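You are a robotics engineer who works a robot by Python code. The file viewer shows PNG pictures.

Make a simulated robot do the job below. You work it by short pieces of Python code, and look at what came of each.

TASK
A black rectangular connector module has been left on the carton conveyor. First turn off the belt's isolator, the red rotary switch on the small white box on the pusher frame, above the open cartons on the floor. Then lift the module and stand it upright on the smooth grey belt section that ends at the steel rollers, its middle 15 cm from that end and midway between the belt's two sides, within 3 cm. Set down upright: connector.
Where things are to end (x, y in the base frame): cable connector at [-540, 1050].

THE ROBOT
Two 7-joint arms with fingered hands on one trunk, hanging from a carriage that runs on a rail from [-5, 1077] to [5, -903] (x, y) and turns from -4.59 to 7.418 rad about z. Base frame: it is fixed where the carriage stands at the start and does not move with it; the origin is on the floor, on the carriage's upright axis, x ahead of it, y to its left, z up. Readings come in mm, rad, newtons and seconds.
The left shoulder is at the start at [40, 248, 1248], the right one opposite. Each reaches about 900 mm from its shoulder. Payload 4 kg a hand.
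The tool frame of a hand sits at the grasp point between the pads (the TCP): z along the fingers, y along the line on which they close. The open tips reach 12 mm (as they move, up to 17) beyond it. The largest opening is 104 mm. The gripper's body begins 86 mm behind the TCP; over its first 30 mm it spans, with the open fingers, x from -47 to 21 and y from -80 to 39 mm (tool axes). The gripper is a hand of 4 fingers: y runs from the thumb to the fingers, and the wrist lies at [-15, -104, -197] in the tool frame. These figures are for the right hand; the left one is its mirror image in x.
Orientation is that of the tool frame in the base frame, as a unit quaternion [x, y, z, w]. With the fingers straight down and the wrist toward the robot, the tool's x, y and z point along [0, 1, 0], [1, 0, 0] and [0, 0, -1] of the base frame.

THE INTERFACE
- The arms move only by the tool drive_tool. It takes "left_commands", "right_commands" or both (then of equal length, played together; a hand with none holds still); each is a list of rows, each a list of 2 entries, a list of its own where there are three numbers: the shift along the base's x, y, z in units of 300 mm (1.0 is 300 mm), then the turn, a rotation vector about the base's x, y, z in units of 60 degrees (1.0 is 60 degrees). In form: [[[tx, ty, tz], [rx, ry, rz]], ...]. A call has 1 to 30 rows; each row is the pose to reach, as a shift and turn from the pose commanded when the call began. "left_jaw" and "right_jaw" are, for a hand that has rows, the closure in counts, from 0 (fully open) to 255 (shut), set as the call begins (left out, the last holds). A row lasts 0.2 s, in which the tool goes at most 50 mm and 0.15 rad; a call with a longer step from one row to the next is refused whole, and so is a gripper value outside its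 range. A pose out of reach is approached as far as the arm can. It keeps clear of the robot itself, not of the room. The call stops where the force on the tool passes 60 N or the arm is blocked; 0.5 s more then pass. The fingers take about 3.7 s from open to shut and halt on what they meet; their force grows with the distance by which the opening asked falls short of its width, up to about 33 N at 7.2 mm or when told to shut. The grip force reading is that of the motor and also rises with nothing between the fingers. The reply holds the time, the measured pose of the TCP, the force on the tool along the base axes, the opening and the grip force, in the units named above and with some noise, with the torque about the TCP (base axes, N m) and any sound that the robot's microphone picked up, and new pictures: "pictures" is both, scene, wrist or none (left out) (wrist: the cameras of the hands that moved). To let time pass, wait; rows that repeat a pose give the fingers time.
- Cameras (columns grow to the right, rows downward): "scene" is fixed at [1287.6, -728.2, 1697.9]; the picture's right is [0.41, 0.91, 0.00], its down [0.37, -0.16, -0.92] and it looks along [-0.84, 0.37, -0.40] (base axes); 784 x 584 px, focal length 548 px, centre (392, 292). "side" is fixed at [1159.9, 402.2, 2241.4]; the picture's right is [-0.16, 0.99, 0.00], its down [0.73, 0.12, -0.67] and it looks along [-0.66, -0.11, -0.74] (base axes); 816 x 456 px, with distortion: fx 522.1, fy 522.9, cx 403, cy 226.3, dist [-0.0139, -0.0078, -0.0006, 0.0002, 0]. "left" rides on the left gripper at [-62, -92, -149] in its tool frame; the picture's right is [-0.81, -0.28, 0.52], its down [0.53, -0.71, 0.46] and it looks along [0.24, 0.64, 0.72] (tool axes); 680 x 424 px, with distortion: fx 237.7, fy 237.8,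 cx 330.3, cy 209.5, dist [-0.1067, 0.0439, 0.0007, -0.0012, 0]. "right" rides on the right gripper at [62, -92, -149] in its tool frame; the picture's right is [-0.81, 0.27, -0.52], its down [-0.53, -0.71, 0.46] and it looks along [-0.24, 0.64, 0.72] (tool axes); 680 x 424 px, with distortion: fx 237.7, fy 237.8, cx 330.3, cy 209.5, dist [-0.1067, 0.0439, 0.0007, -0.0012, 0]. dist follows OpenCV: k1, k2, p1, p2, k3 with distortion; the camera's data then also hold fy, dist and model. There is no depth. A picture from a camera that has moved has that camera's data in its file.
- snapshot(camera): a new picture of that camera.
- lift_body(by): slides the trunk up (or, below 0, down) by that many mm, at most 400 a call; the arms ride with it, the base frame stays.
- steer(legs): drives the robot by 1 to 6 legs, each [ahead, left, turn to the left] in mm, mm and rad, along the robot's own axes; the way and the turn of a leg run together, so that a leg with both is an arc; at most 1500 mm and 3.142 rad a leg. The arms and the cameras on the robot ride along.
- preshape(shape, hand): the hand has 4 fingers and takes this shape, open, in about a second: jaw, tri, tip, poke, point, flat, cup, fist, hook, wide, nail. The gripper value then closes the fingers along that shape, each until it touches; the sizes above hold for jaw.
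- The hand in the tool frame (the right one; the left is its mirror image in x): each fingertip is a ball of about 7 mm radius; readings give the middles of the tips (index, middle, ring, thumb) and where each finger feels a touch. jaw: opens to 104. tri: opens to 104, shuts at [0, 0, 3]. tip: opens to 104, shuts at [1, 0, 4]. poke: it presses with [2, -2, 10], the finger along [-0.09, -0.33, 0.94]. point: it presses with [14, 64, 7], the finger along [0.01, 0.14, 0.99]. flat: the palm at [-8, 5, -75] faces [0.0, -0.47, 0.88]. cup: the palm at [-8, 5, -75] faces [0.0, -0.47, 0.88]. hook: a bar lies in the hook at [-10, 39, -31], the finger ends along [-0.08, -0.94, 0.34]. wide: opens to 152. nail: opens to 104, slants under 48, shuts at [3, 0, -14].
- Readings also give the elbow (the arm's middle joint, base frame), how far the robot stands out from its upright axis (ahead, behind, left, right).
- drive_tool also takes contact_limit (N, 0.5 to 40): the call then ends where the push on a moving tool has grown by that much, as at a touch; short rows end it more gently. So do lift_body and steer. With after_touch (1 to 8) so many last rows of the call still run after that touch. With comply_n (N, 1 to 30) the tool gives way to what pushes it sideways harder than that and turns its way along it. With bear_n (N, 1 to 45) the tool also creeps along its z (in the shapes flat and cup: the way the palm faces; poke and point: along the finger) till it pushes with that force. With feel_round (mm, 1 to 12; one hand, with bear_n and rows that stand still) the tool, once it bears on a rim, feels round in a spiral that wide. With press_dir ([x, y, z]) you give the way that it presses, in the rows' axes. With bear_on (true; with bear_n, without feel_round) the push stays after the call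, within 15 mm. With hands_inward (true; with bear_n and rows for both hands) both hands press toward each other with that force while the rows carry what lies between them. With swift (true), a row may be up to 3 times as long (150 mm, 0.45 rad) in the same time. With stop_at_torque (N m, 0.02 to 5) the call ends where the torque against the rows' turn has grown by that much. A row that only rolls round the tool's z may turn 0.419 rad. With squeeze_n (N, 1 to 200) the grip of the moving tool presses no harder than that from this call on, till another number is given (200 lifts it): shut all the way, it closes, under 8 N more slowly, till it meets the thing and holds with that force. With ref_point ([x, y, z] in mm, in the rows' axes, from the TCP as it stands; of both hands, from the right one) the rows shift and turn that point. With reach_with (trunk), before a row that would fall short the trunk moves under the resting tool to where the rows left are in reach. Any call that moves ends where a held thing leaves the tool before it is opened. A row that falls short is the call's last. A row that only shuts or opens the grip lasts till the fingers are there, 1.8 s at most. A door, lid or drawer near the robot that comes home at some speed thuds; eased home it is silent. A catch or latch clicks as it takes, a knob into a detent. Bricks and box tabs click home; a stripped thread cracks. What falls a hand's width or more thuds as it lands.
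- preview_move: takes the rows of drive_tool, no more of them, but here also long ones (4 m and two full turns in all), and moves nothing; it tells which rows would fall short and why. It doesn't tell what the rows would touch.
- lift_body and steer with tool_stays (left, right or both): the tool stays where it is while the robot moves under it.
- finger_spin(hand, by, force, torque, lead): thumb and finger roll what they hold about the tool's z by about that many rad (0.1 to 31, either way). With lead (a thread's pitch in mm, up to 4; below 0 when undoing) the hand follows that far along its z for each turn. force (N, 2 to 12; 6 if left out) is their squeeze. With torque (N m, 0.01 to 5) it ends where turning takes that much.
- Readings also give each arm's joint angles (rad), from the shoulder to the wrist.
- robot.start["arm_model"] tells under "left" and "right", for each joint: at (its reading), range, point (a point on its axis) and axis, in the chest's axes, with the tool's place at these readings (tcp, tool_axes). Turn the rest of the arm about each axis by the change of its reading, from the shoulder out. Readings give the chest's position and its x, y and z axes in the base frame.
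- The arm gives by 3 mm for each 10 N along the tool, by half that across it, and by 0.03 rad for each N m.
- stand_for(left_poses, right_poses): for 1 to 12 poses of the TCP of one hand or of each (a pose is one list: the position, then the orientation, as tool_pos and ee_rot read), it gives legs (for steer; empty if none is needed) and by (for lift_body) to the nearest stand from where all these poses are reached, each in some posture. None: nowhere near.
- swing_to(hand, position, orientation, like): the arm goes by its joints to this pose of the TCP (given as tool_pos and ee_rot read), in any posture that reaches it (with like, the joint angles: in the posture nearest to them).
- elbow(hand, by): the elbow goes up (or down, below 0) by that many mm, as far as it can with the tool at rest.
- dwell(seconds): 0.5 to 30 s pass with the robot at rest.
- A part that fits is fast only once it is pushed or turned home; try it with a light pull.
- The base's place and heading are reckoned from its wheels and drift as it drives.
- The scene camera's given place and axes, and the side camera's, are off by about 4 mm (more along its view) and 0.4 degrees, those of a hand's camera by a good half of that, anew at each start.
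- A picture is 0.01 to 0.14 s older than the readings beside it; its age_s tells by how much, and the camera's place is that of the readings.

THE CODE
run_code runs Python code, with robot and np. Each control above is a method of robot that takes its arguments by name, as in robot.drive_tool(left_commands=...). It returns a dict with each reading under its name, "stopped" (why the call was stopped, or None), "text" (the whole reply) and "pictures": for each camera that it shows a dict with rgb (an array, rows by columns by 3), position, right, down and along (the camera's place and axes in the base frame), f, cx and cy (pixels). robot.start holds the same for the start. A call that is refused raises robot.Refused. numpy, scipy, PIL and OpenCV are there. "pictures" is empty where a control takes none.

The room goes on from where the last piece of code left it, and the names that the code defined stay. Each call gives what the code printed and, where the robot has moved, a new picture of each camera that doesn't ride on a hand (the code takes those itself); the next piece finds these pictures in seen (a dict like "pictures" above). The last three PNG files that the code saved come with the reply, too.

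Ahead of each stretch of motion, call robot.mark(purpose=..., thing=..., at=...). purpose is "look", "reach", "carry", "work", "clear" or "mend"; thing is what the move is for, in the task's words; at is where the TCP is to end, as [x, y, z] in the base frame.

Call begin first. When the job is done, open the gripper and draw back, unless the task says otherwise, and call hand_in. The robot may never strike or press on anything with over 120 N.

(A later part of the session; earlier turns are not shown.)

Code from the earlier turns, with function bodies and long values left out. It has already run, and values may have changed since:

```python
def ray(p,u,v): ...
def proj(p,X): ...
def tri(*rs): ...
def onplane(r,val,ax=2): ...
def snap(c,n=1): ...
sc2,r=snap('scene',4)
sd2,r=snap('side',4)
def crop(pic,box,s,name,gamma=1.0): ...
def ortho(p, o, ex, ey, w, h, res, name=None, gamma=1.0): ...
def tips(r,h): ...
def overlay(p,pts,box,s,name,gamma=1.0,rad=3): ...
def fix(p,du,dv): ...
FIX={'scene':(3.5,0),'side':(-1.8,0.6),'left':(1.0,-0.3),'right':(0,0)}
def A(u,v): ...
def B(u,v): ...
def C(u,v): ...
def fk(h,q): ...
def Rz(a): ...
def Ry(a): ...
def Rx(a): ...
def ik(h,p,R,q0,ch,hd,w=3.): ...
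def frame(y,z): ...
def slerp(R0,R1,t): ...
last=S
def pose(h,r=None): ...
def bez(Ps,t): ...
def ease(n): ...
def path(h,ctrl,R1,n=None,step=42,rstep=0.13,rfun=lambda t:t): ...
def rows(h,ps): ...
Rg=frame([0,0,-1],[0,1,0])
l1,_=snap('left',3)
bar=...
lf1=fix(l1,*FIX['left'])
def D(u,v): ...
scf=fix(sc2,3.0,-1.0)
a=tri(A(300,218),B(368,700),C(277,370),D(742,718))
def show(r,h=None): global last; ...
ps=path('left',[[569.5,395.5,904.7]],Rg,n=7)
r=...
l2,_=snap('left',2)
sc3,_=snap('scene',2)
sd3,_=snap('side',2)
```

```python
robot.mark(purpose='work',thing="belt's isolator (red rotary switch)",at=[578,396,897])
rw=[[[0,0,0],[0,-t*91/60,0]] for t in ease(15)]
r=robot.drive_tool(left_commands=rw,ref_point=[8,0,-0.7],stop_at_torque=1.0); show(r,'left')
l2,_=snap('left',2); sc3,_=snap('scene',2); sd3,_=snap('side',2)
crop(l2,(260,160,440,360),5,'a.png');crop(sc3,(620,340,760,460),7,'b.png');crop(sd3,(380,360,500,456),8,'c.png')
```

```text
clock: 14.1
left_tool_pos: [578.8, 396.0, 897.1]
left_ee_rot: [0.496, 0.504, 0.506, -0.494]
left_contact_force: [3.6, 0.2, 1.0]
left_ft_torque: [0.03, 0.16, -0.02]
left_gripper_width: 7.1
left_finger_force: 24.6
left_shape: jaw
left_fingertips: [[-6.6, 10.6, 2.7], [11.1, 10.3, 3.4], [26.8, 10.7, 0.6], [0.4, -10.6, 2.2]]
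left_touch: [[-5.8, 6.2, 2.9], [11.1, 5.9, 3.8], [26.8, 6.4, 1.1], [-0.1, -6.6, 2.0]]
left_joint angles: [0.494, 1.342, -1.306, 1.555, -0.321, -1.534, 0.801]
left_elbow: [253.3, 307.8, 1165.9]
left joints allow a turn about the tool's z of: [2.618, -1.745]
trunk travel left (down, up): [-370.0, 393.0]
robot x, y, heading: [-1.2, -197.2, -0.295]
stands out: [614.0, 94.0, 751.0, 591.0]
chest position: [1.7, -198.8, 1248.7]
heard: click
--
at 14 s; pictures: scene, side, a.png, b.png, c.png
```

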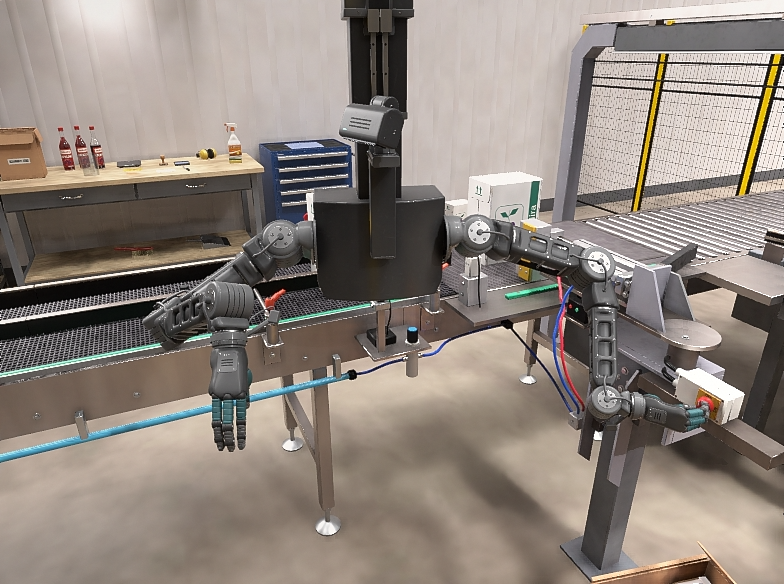

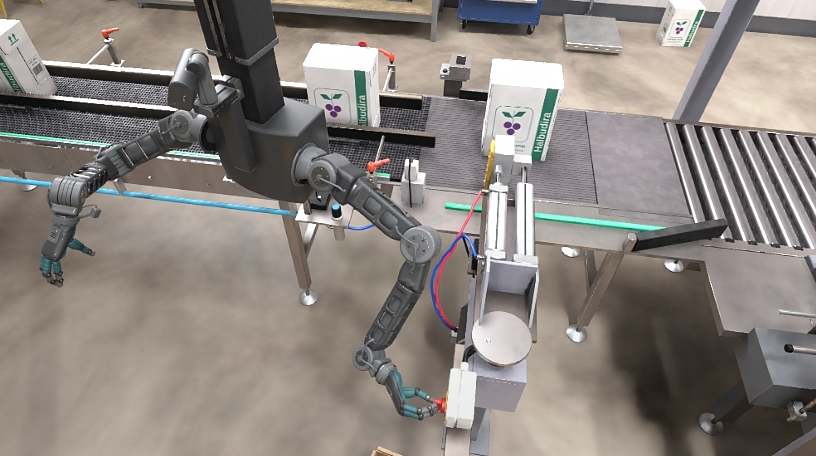

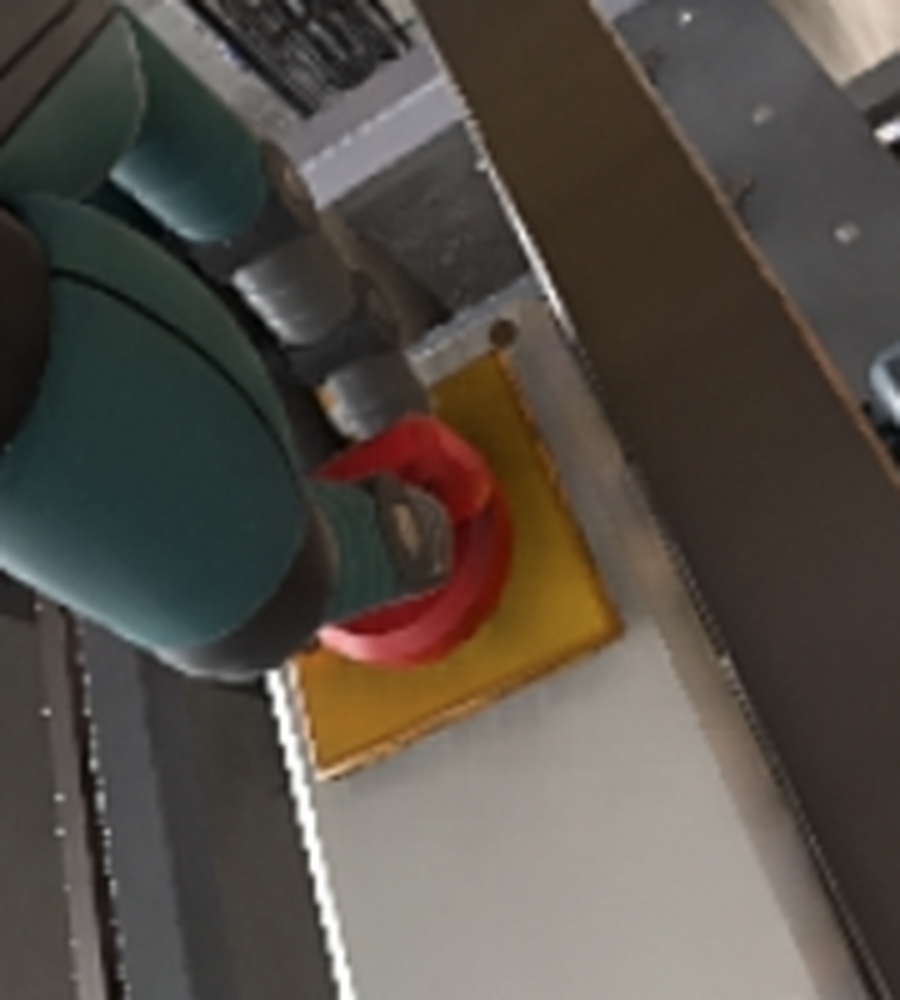

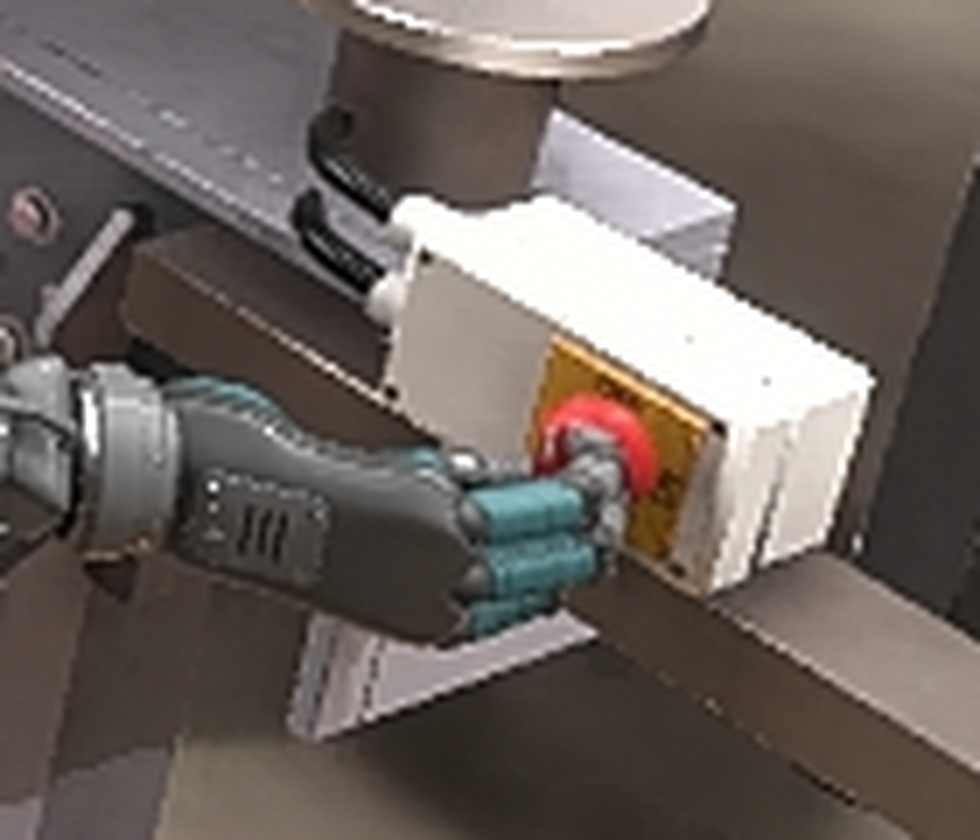

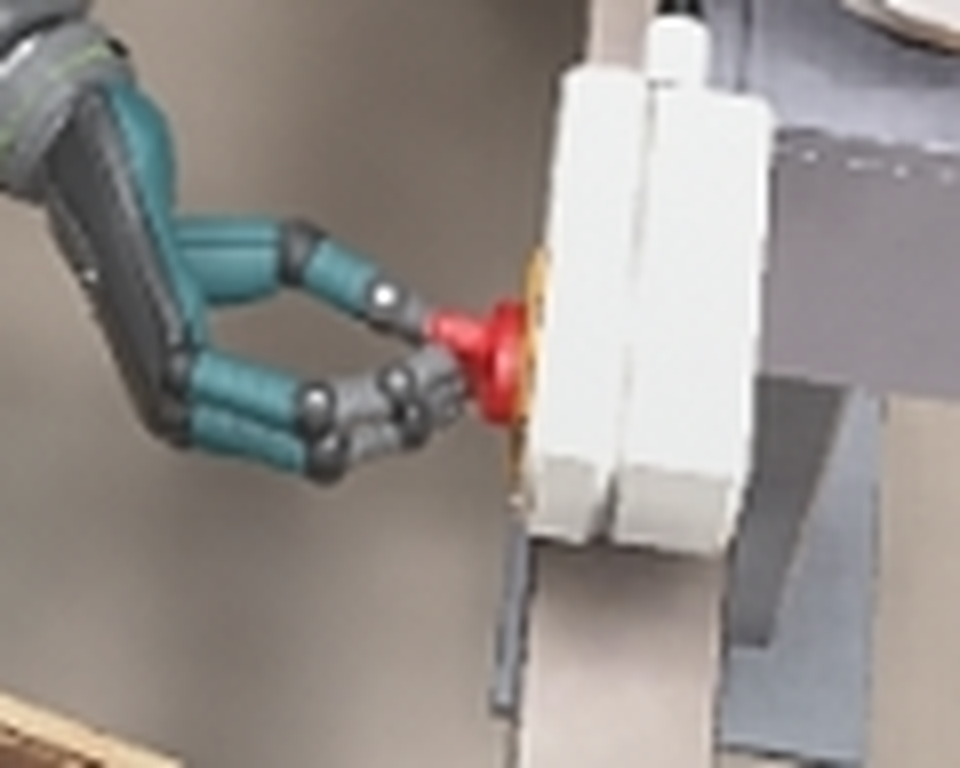

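```python
FIX['scene']=(3.3,-0.5);FIX['side']=(-1.6,0.2)
sc3=fix(snap('scene',3)[0],*FIX['scene']); sd3=fix(snap('side',3)[0],*FIX['side'])
crop(sc3,(0,0,784,584),2,'a.png'); crop(sd3,(0,0,816,456),2,'b.png')
ortho(fix(sd2,*FIX['side']),[-1100,-1600,910],[0,1,0],[1,0,0],3400,1500,0.5,'c.png')
```

```text
at 14 s; pictures: a.png, b.png, c.png
```

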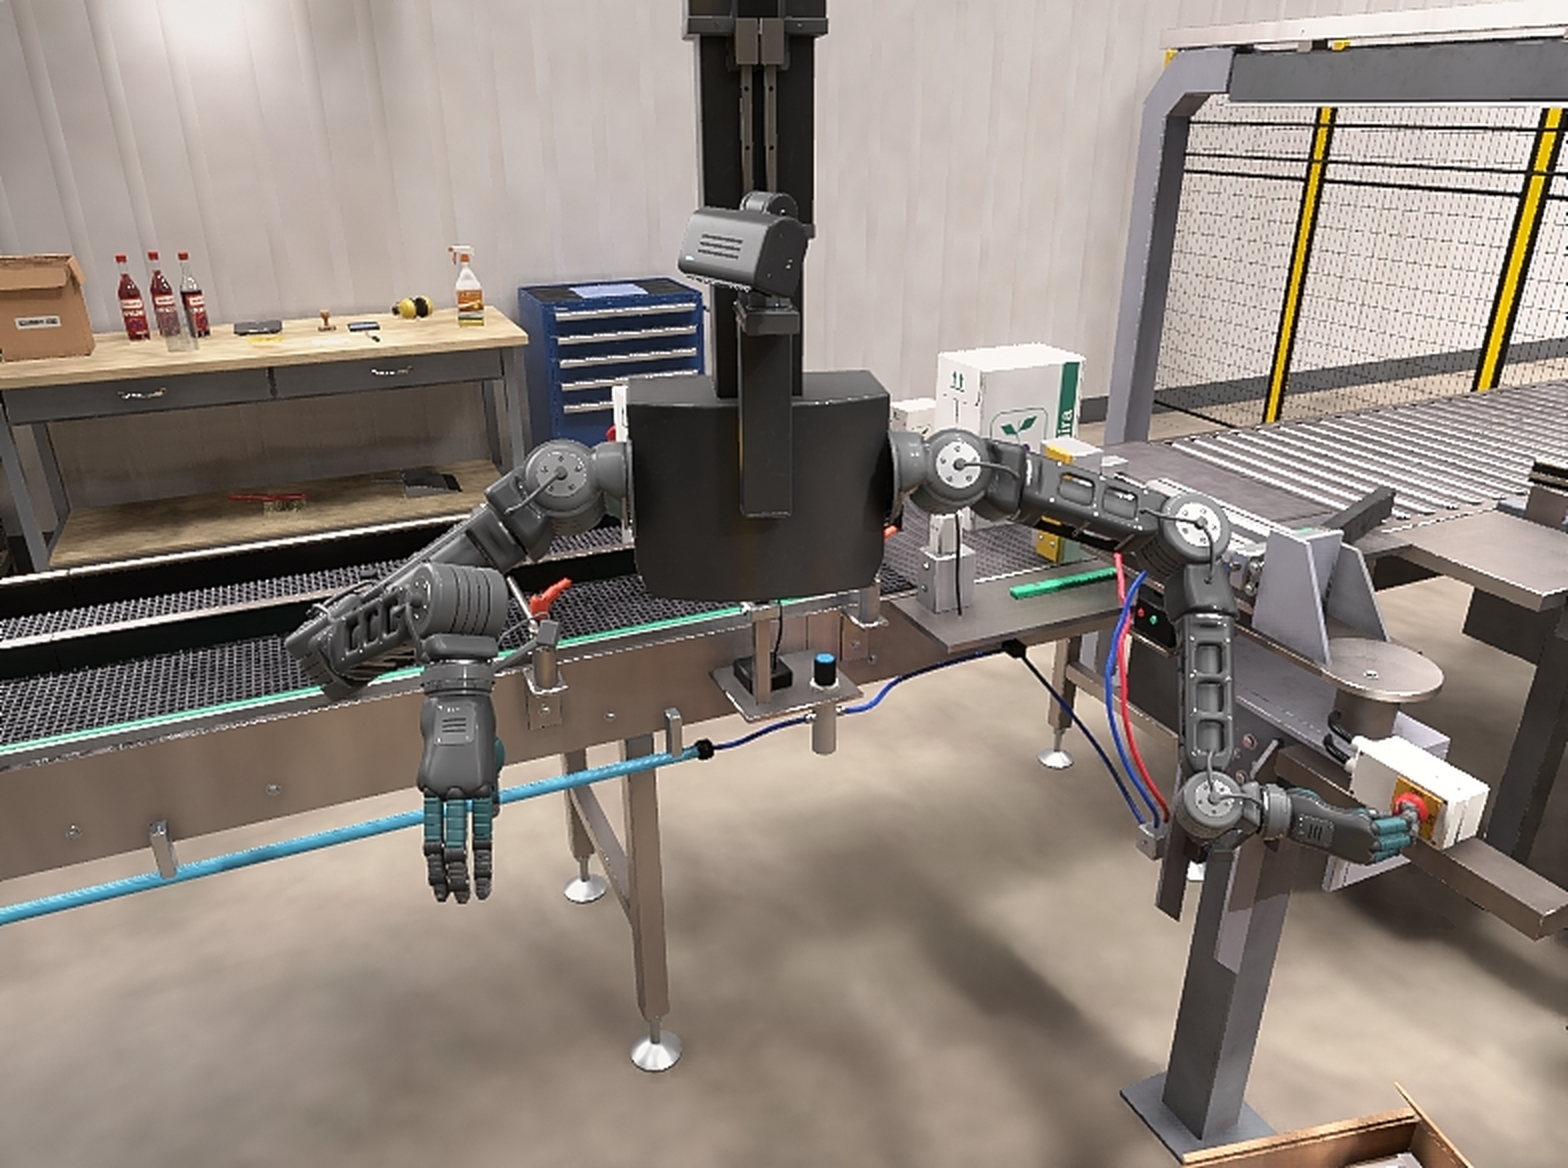

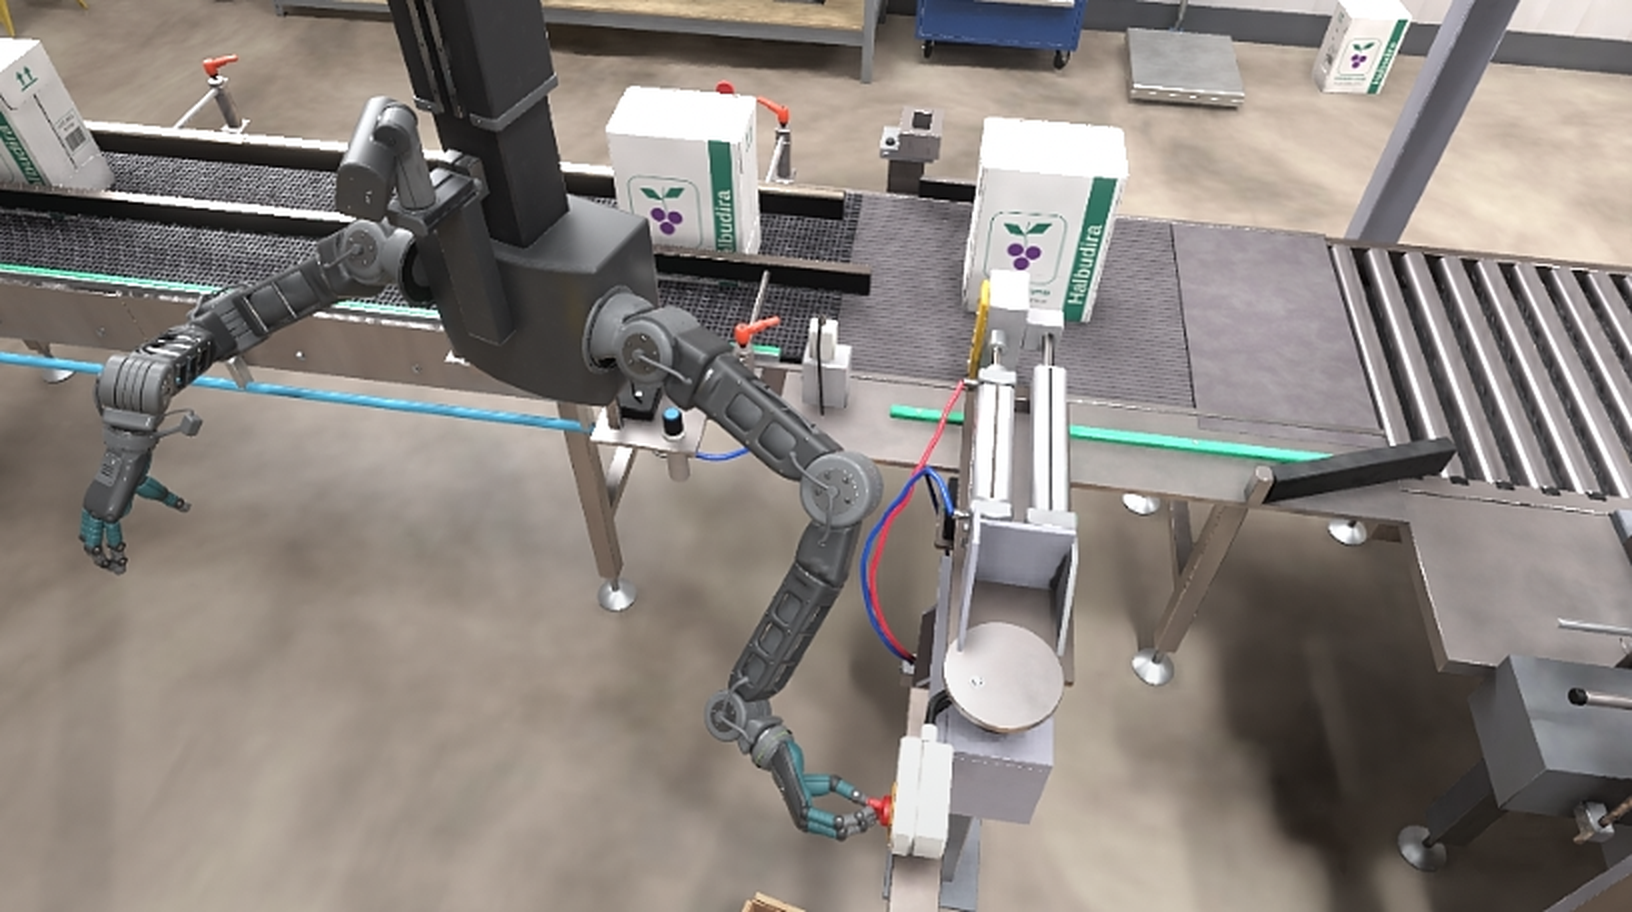

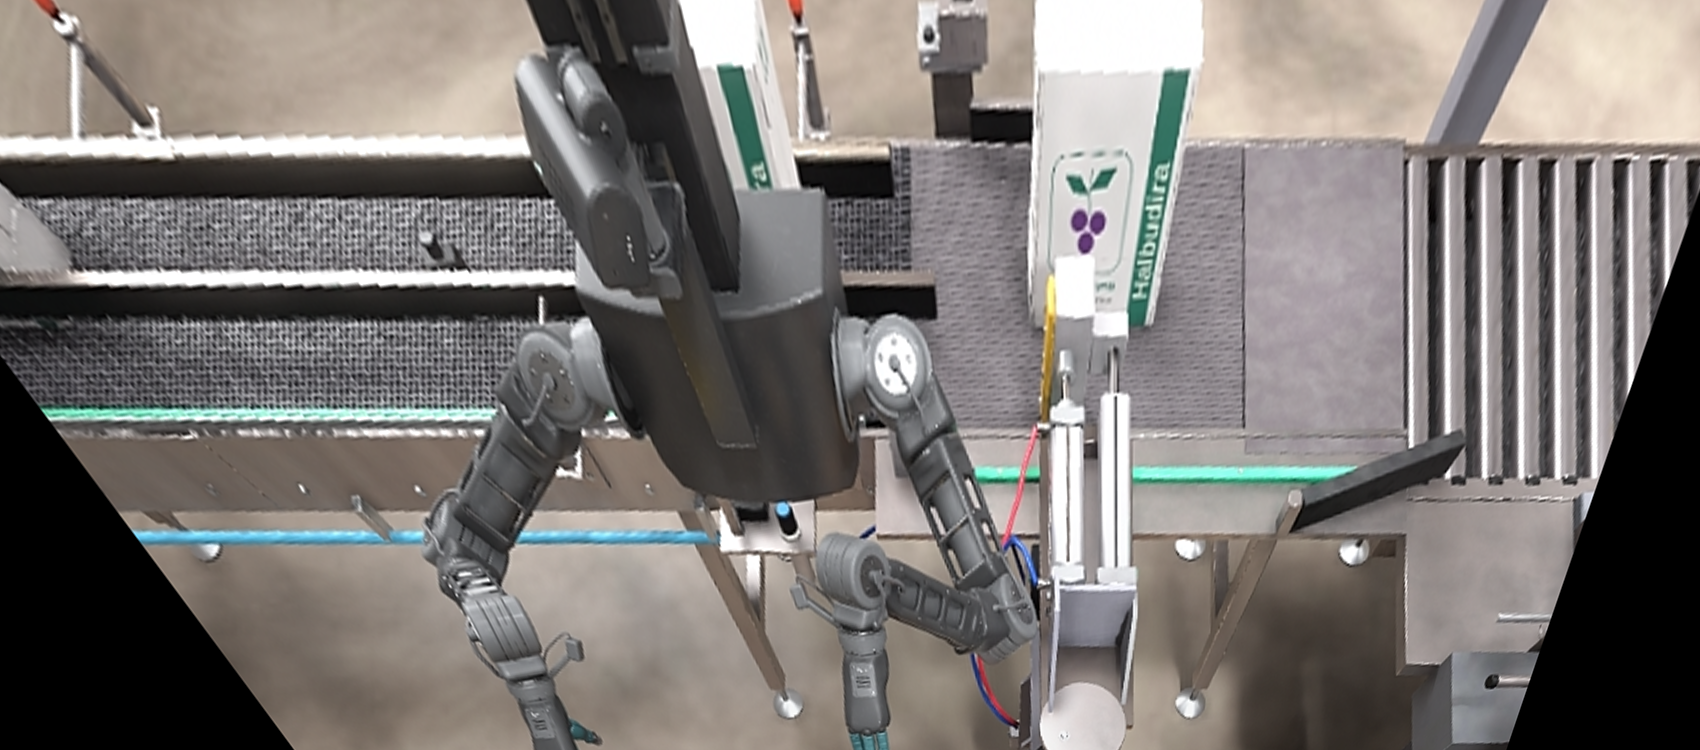

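```python
def A(u,v): return ray(sc3,u/2-.5,v/2-.5)
def C(u,v): return ray(sd3,u/2-.5,v/2-.5)
print('carton2 top FL',tri(A(980,371),C(980,168)),'FR',tri(A(1084,359),C(1127,178)),'BL',tri(A(938,353),C(986,118)))
print('gusset top L',tri(A(1272,527),C(974,517)),'R',tri(A(1342,535),C(1076,532)))
print('blue button',tri(A(825,658),C(672,414)))
print('green strip end',tri(A(1011,590),C(891,408)))
print('portal post', [onplane(A(*uv),1290,1) for uv in [(1150,440),(1185,110),(1232,98),(1232,55),(1567,100)]])
print('portal post', [onplane(A(*uv),1720,2) for uv in [(1232,98),(1567,100)]])
print('post side',onplane(C(1352,232),800),onplane(C(1455,0),1500), tri(A(1108,420),C(1370,195)))
print('carton0',onplane(C(35,40),1236),onplane(C(0,65),1236),'carton1',onplane(C(608,130),1236),onplane(C(746,140),1236),onplane(C(755,98),1236))
# lines along y seen in both views
def yline(r1,r2):
    (o1,d1),(o2,d2)=r1,r2
    M=np.array([[d1[0],-d2[0]],[d1[2],-d2[2]]]); t=np.linalg.solve(M,[o2[0]-o1[0],o2[2]-o1[2]])
    return (o1+d1*t[0]).round(1)
scf,sdf=fix(sc2,*FIX['scene']),fix(sd2,*FIX['side'])
def A2(u,v): return ray(scf,130+u/8-.5,250+v/8-.5)
def C2(u,v): return ray(sdf,160+u/8-.5,60+v/8-.5)
print('near rail top front',yline(A2(480,352),C2(480,441)),'top back',yline(A2(480,322),C2(480,408)),'bottom',yline(A2(600,455),C2(480,515)))
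print('far rail top front',yline(A2(480,135),C2(480,160)),'bottom',yline(A2(480,250),C2(480,250)))
print('green',yline(A(100,731),C(200,288)))
print('mod top',tri(A2(435,292),C2(385,325)))
for z in (950,960): print([onplane(C2(*uv),z) for uv in [(338,380),(440,392),(455,348),(350,338)]])
crop(sd2,(195,92,227,116),28,'a.png',0.7)
```

```text
carton2 top FL (array([-461.3,  452.4, 1225.3]), [4.5, 4.5]) FR (array([-473.9,  706.1, 1223.6]), [4.2, 4.2]) BL (array([-621.9,  455.8, 1229.2]), [4.0, 4.0])
gusset top L (array([ 248.1,  486.2, 1143.7]), [9.5, 9.5]) R (array([ 238.8,  630.9, 1112.9]), [0.2, 0.2])
blue button (array([-106.9,  -43.4,  885.8]), [2.1, 2.1])
green strip end (array([-162.7,  347.3,  909.7]), [3.2, 3.2])
portal post [array([-894.5, 1290. ,  878.2]), array([-927.2, 1290. , 1680.1]), array([-782.8, 1290. , 1705.5]), array([-801.9, 1290. , 1793.7]), array([ -25.4, 1290. , 1699.1])]
portal post [array([-4714.3,  5122.4,  1720. ]), array([-22276.6,  35490.8,   1720. ])]
post side [-1005.   1340.4   800. ] [-628.3 1170.8 1500. ] (array([-1151.2,  1387. ,   837.8]), [26.5, 26.5])
carton0 [ -610.3 -1479.3  1236. ] [ -505.5 -1482.1  1236. ] carton1 [-452.7 -213.7 1236. ] [-459.3   38.3 1236. ] [-604.6   26.5 1236. ]
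near rail top front [-424.9 -675.5  995.6] top back [-445.7 -673.1  999.9] bottom [-440.6 -636.1  936.2]
far rail top front [-652.  -653.9 1004.5] bottom [-640.  -662.   955.5]
green [ -267.9 -1064.2   916.3]
mod top (array([-530.5, -685.8,  982. ]), [0.2, 0.2])
[array([-522.1, -717.5,  950. ]), array([-520.3, -660.1,  950. ]), array([-559. , -667.8,  950. ]), array([-558.9, -726.8,  950. ])]
[array([-509.1, -708.8,  960. ]), array([-507.3, -651.8,  960. ]), array([-545.7, -659.5,  960. ]), array([-545.6, -718. ,  960. ])]
at 14 s; pictures: a.png
```

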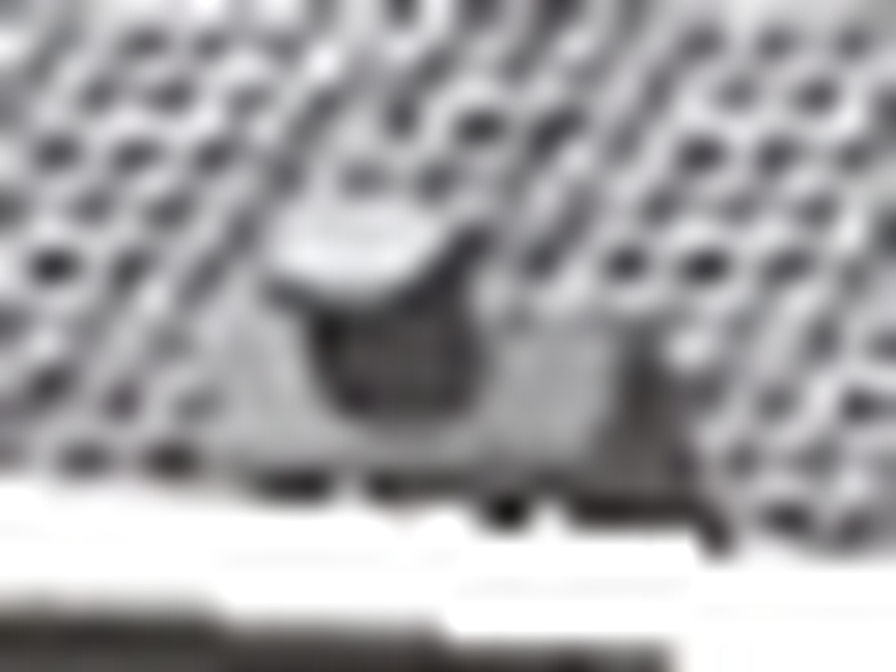

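```python
hd=last['robot x, y, heading'][2]; ch=np.array(last['chest position'])
Rdown=frame([1,0,0],[0,0,-1])
pk=ch+Rz(hd)@np.array([500,280,-135.])
print(pk)
ps=path('left',[[579,230,897],[579,120,950],pk],Rz(hd)@Rdown,rfun=lambda t:max(0,(t-0.1)/0.9))
pv=robot.preview_move(left_commands=rows('left',ps))['text']; print(len(ps),pv)
assert 'every row is in reach' in pv
robot.mark(purpose='clear',thing="belt's isolator (red rotary switch)",at=pk.round().tolist())
r=robot.drive_tool(left_commands=[[[0,0,0],[0,0,0]]],left_jaw=160); show(r,'left')
ps=path('left',[[579,230,897],[579,120,950],pk],Rz(hd)@Rdown,rfun=lambda t:max(0,(t-0.1)/0.9))
r=robot.drive_tool(left_commands=rows('left',ps),left_jaw=0); show(r,'left')
sc4,_=snap('scene',3); sd4,_=snap('side',2)
crop(sc4,(680,375,740,430),14,'a.png');crop(sd4,(400,360,500,456),8,'b.png')
```

```text
[ 561.51  -76.27 1113.7 ]
19 every row is in reach
left fingertips at the last pose, as now bent (base frame): [[567.0, -85.0, 1110.0], [573.0, -69.0, 1109.0], [578.0, -54.0, 1112.0], [549.0, -73.0, 1111.0]]
clock: 15.4
left_tool_pos: [577.4, 395.9, 895.8]
left_ee_rot: [0.496, 0.503, 0.505, -0.496]
left_contact_force: [0.8, 0.2, -0.3]
left_mean force: [1.2, 0.09, -0.16]
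left_ft_torque: [-0.05, -0.02, -0.01]
left_gripper_width: 40.0
left_finger_force: 0.0
left_shape: jaw
left_fingertips: [[-6.1, 27.2, 3.1], [11.2, 27.3, 4.1], [27.9, 26.3, 0.2], [0.2, -27.9, 3.1]]
left_joint angles: [0.494, 1.344, -1.306, 1.557, -0.319, -1.538, 0.799]
left_elbow: [253.3, 307.8, 1165.9]
left joints allow a turn about the tool's z of: [2.618, -1.745]
trunk travel left (down, up): [-370.0, 393.0]
robot x, y, heading: [-1.2, -197.2, -0.295]
stands out: [614.0, 94.0, 757.0, 591.0]
chest position: [1.3, -198.9, 1248.7]
--
clock: 19.6
left_tool_pos: [561.3, -77.2, 1115.3]
left_ee_rot: [0.803, 0.596, -0.001, -0.003]
left_contact_force: [1.1, 0.1, 0.7]
left_ft_torque: [0.0, -0.01, 0.01]
left_gripper_width: 96.0
left_finger_force: 0.0
left_shape: jaw
left_fingertips: [[-6.1, 58.5, 3.3], [10.9, 59.2, 3.4], [28.0, 59.0, -0.2], [0.0, -60.2, 0.9]]
left_joint angles: [1.037, 1.176, -0.78, 2.185, 1.073, -1.51, 0.855]
left_elbow: [324.7, 266.8, 1195.8]
left joints allow a turn about the tool's z of: [3.665, -2.443]
trunk travel left (down, up): [-370.0, 393.0]
robot x, y, heading: [-1.2, -197.2, -0.295]
stands out: [614.0, 94.0, 619.0, 591.0]
chest position: [0.0, -198.5, 1247.1]
--
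at 21 s; pictures: scene, side, a.png, b.png
```

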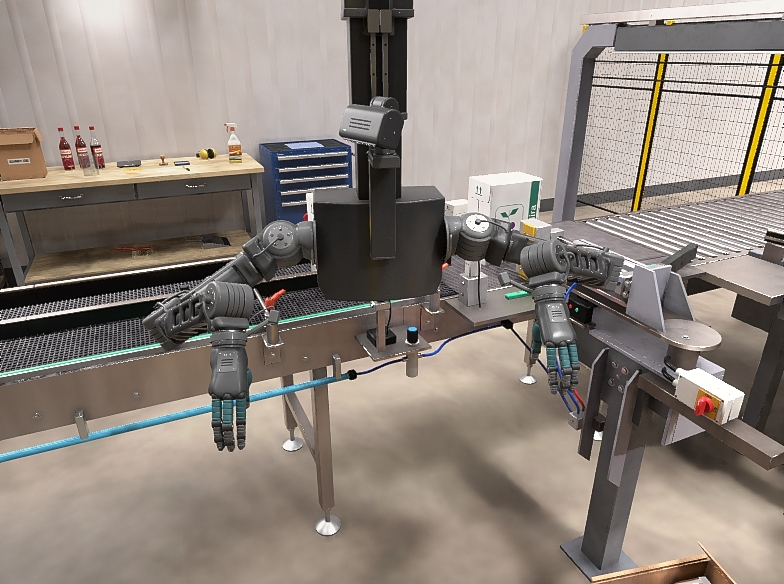

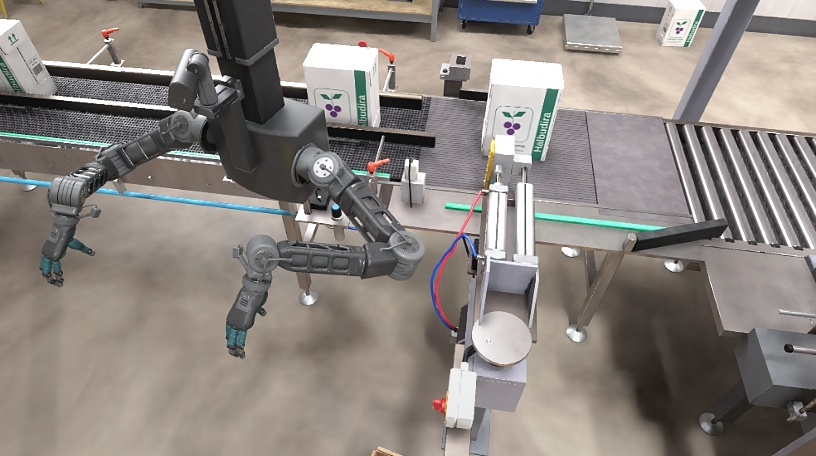

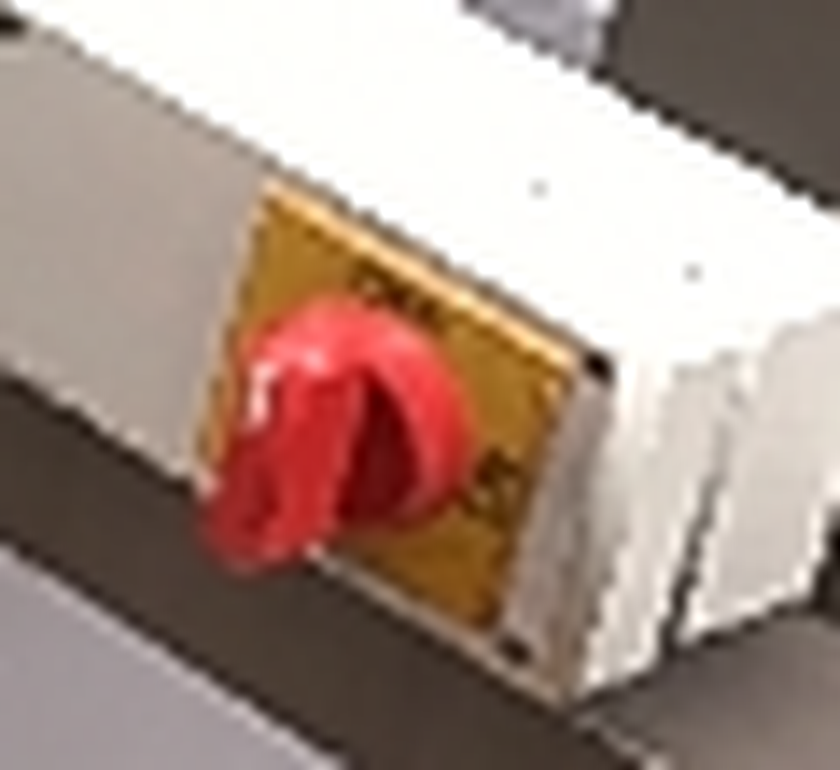

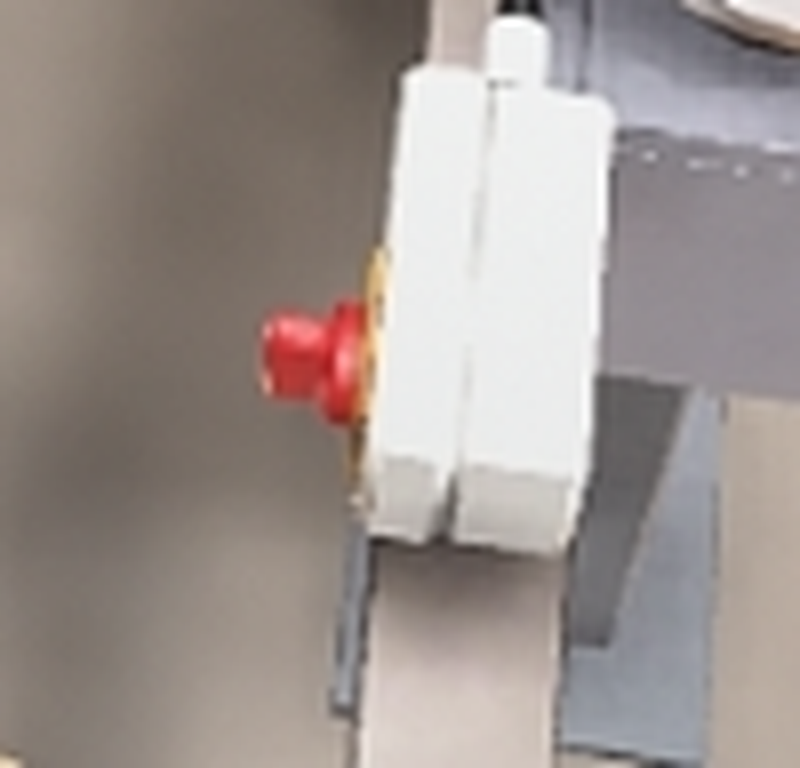

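```python
robot.mark(purpose='reach',thing='black rectangular connector module',at=[-535,-688,935])
r=robot.lift_body(by=220); last=r; print(r['stopped'],r['chest position'],r['right_tool_pos'],r['left_tool_pos'])
def leg_to(y,h):
    x0,y0,h0=last['robot x, y, heading']; th=h-h0
    d=np.array([-0.00505*(y-y0),y-y0,0]); k=1 if abs(th)<1e-4 else (th/2)/np.sin(th/2)
    b=Rz(-(h0+th/2))@d*k
    return [float(b[0]),float(b[1]),float(th)]
lg=leg_to(-800,-np.pi); print(lg)
r=robot.steer(legs=[lg]); show(r)
r1,_=snap('right',3); l3,_=snap('left',3)
crop(r1,(0,0,680,424),2,'a.png'); crop(l3,(0,0,680,424),2,'b.png')
```

```text
None [0.8, -197.1, 1467.4] [425.7, -648.0, 1296.5] [561.1, -76.8, 1335.1]
[857.3192752652833, 131.80806509814465, -2.846592653589793]
clock: 32.1
left_tool_pos: [-474.4, -1112.3, 1335.0]
left_ee_rot: [0.732, -0.681, 0.002, -0.001]
left_contact_force: [0.5, 0.2, 0.8]
left_ft_torque: [0.0, 0.0, -0.01]
left_gripper_width: 96.0
left_finger_force: 0.0
left_shape: jaw
left_fingertips: [[-6.1, 58.5, 3.3], [10.9, 59.2, 3.4], [28.0, 59.0, -0.2], [0.0, -60.2, 0.9]]
left_joint angles: [1.042, 1.183, -0.791, 2.187, 1.075, -1.501, 0.857]
left_elbow: [-133.0, -1348.8, 1413.6]
right_tool_pos: [-553.8, -530.1, 1297.1]
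right_ee_rot: [0.732, -0.681, 0.0, 0.0]
right_contact_force: [0.0, -0.2, 0.0]
right_ft_torque: [0.02, 0.03, 0.0]
right_gripper_width: 103.8
right_finger_force: 0.0
right_shape: jaw
right_fingertips: [[5.8, 57.8, 2.4], [-11.1, 58.8, 3.8], [-28.4, 58.9, 0.0], [-0.5, -58.6, 2.6]]
right_joint angles: [0.653, 0.962, -0.398, 2.061, 0.862, -1.566, 0.62]
right_elbow: [-213.4, -303.7, 1327.9]
trunk travel left (down, up): [-590.0, 173.0]
robot x, y, heading: [6.3, -798.1, -3.072]
stands out: [614.0, 94.0, 619.0, 591.0]
chest position: [4.9, -798.0, 1469.0]
cut short: leg 1
--
at 34 s; pictures: scene, side, a.png, b.png
```

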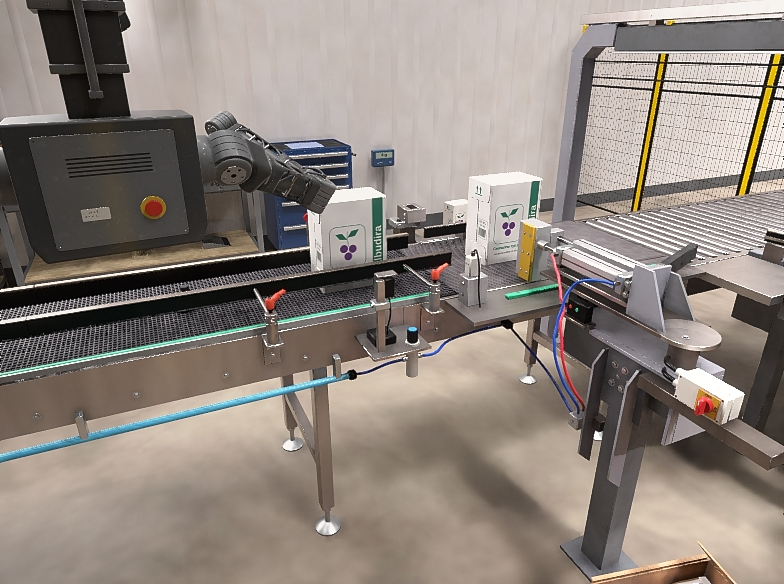

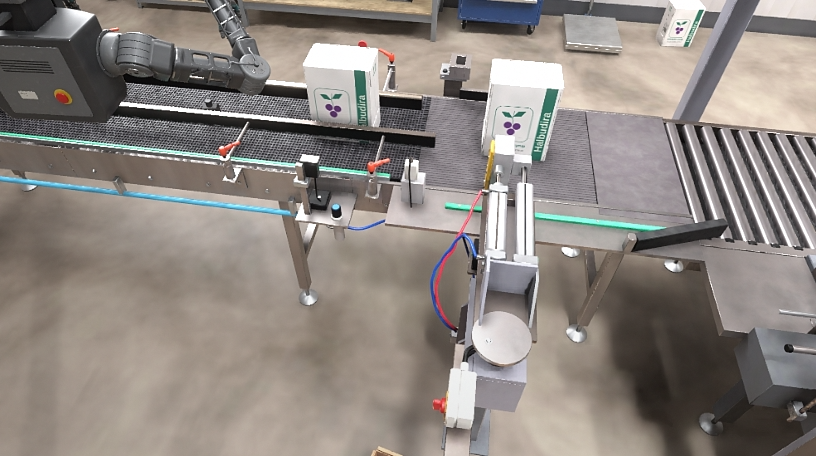

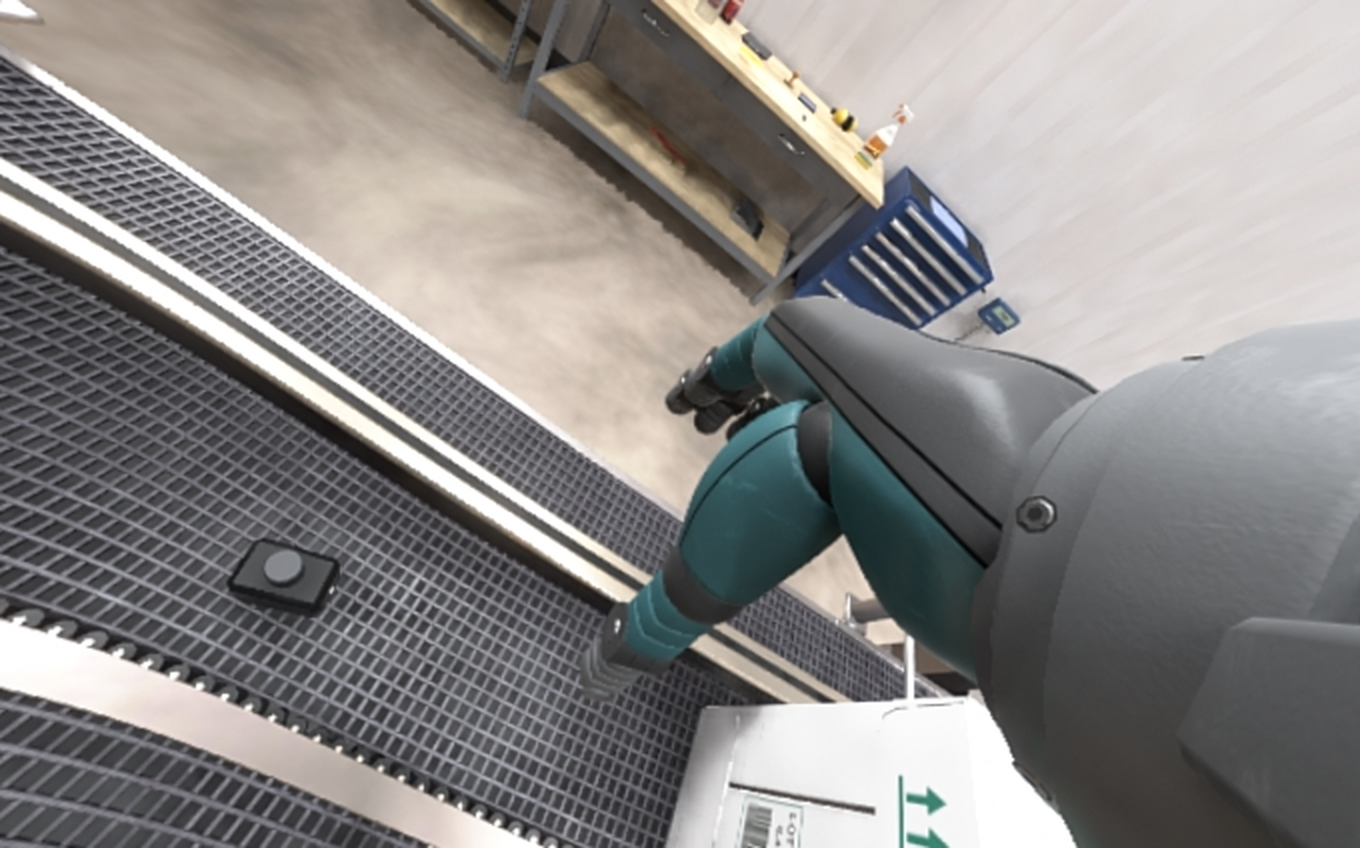

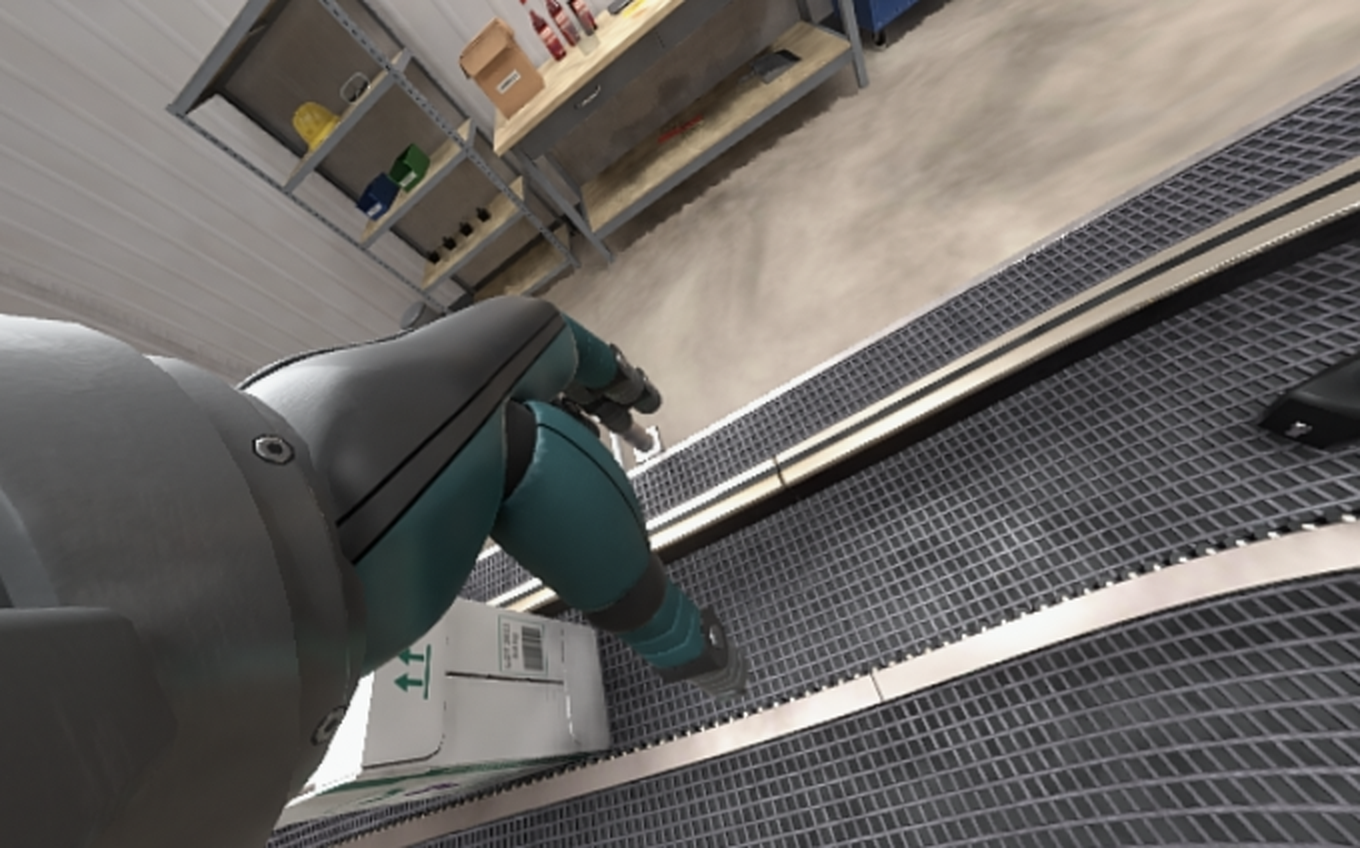

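```python
crop(r1,(105,255,180,320),14,'a.png',0.6); crop(l3,(610,160,680,235),12,'b.png',0.5)
overlay(r1,tips(last,'right'),(270,150,420,370),4,'c.png',0.7)
print(tri(ray(r1,141,283),A2(435,292),C2(385,325)))
```

```text
(array([-517.2, -682.1,  988.2]), [3.0, 4.1, 4.4])
at 34 s; pictures: a.png, b.png, c.png
```

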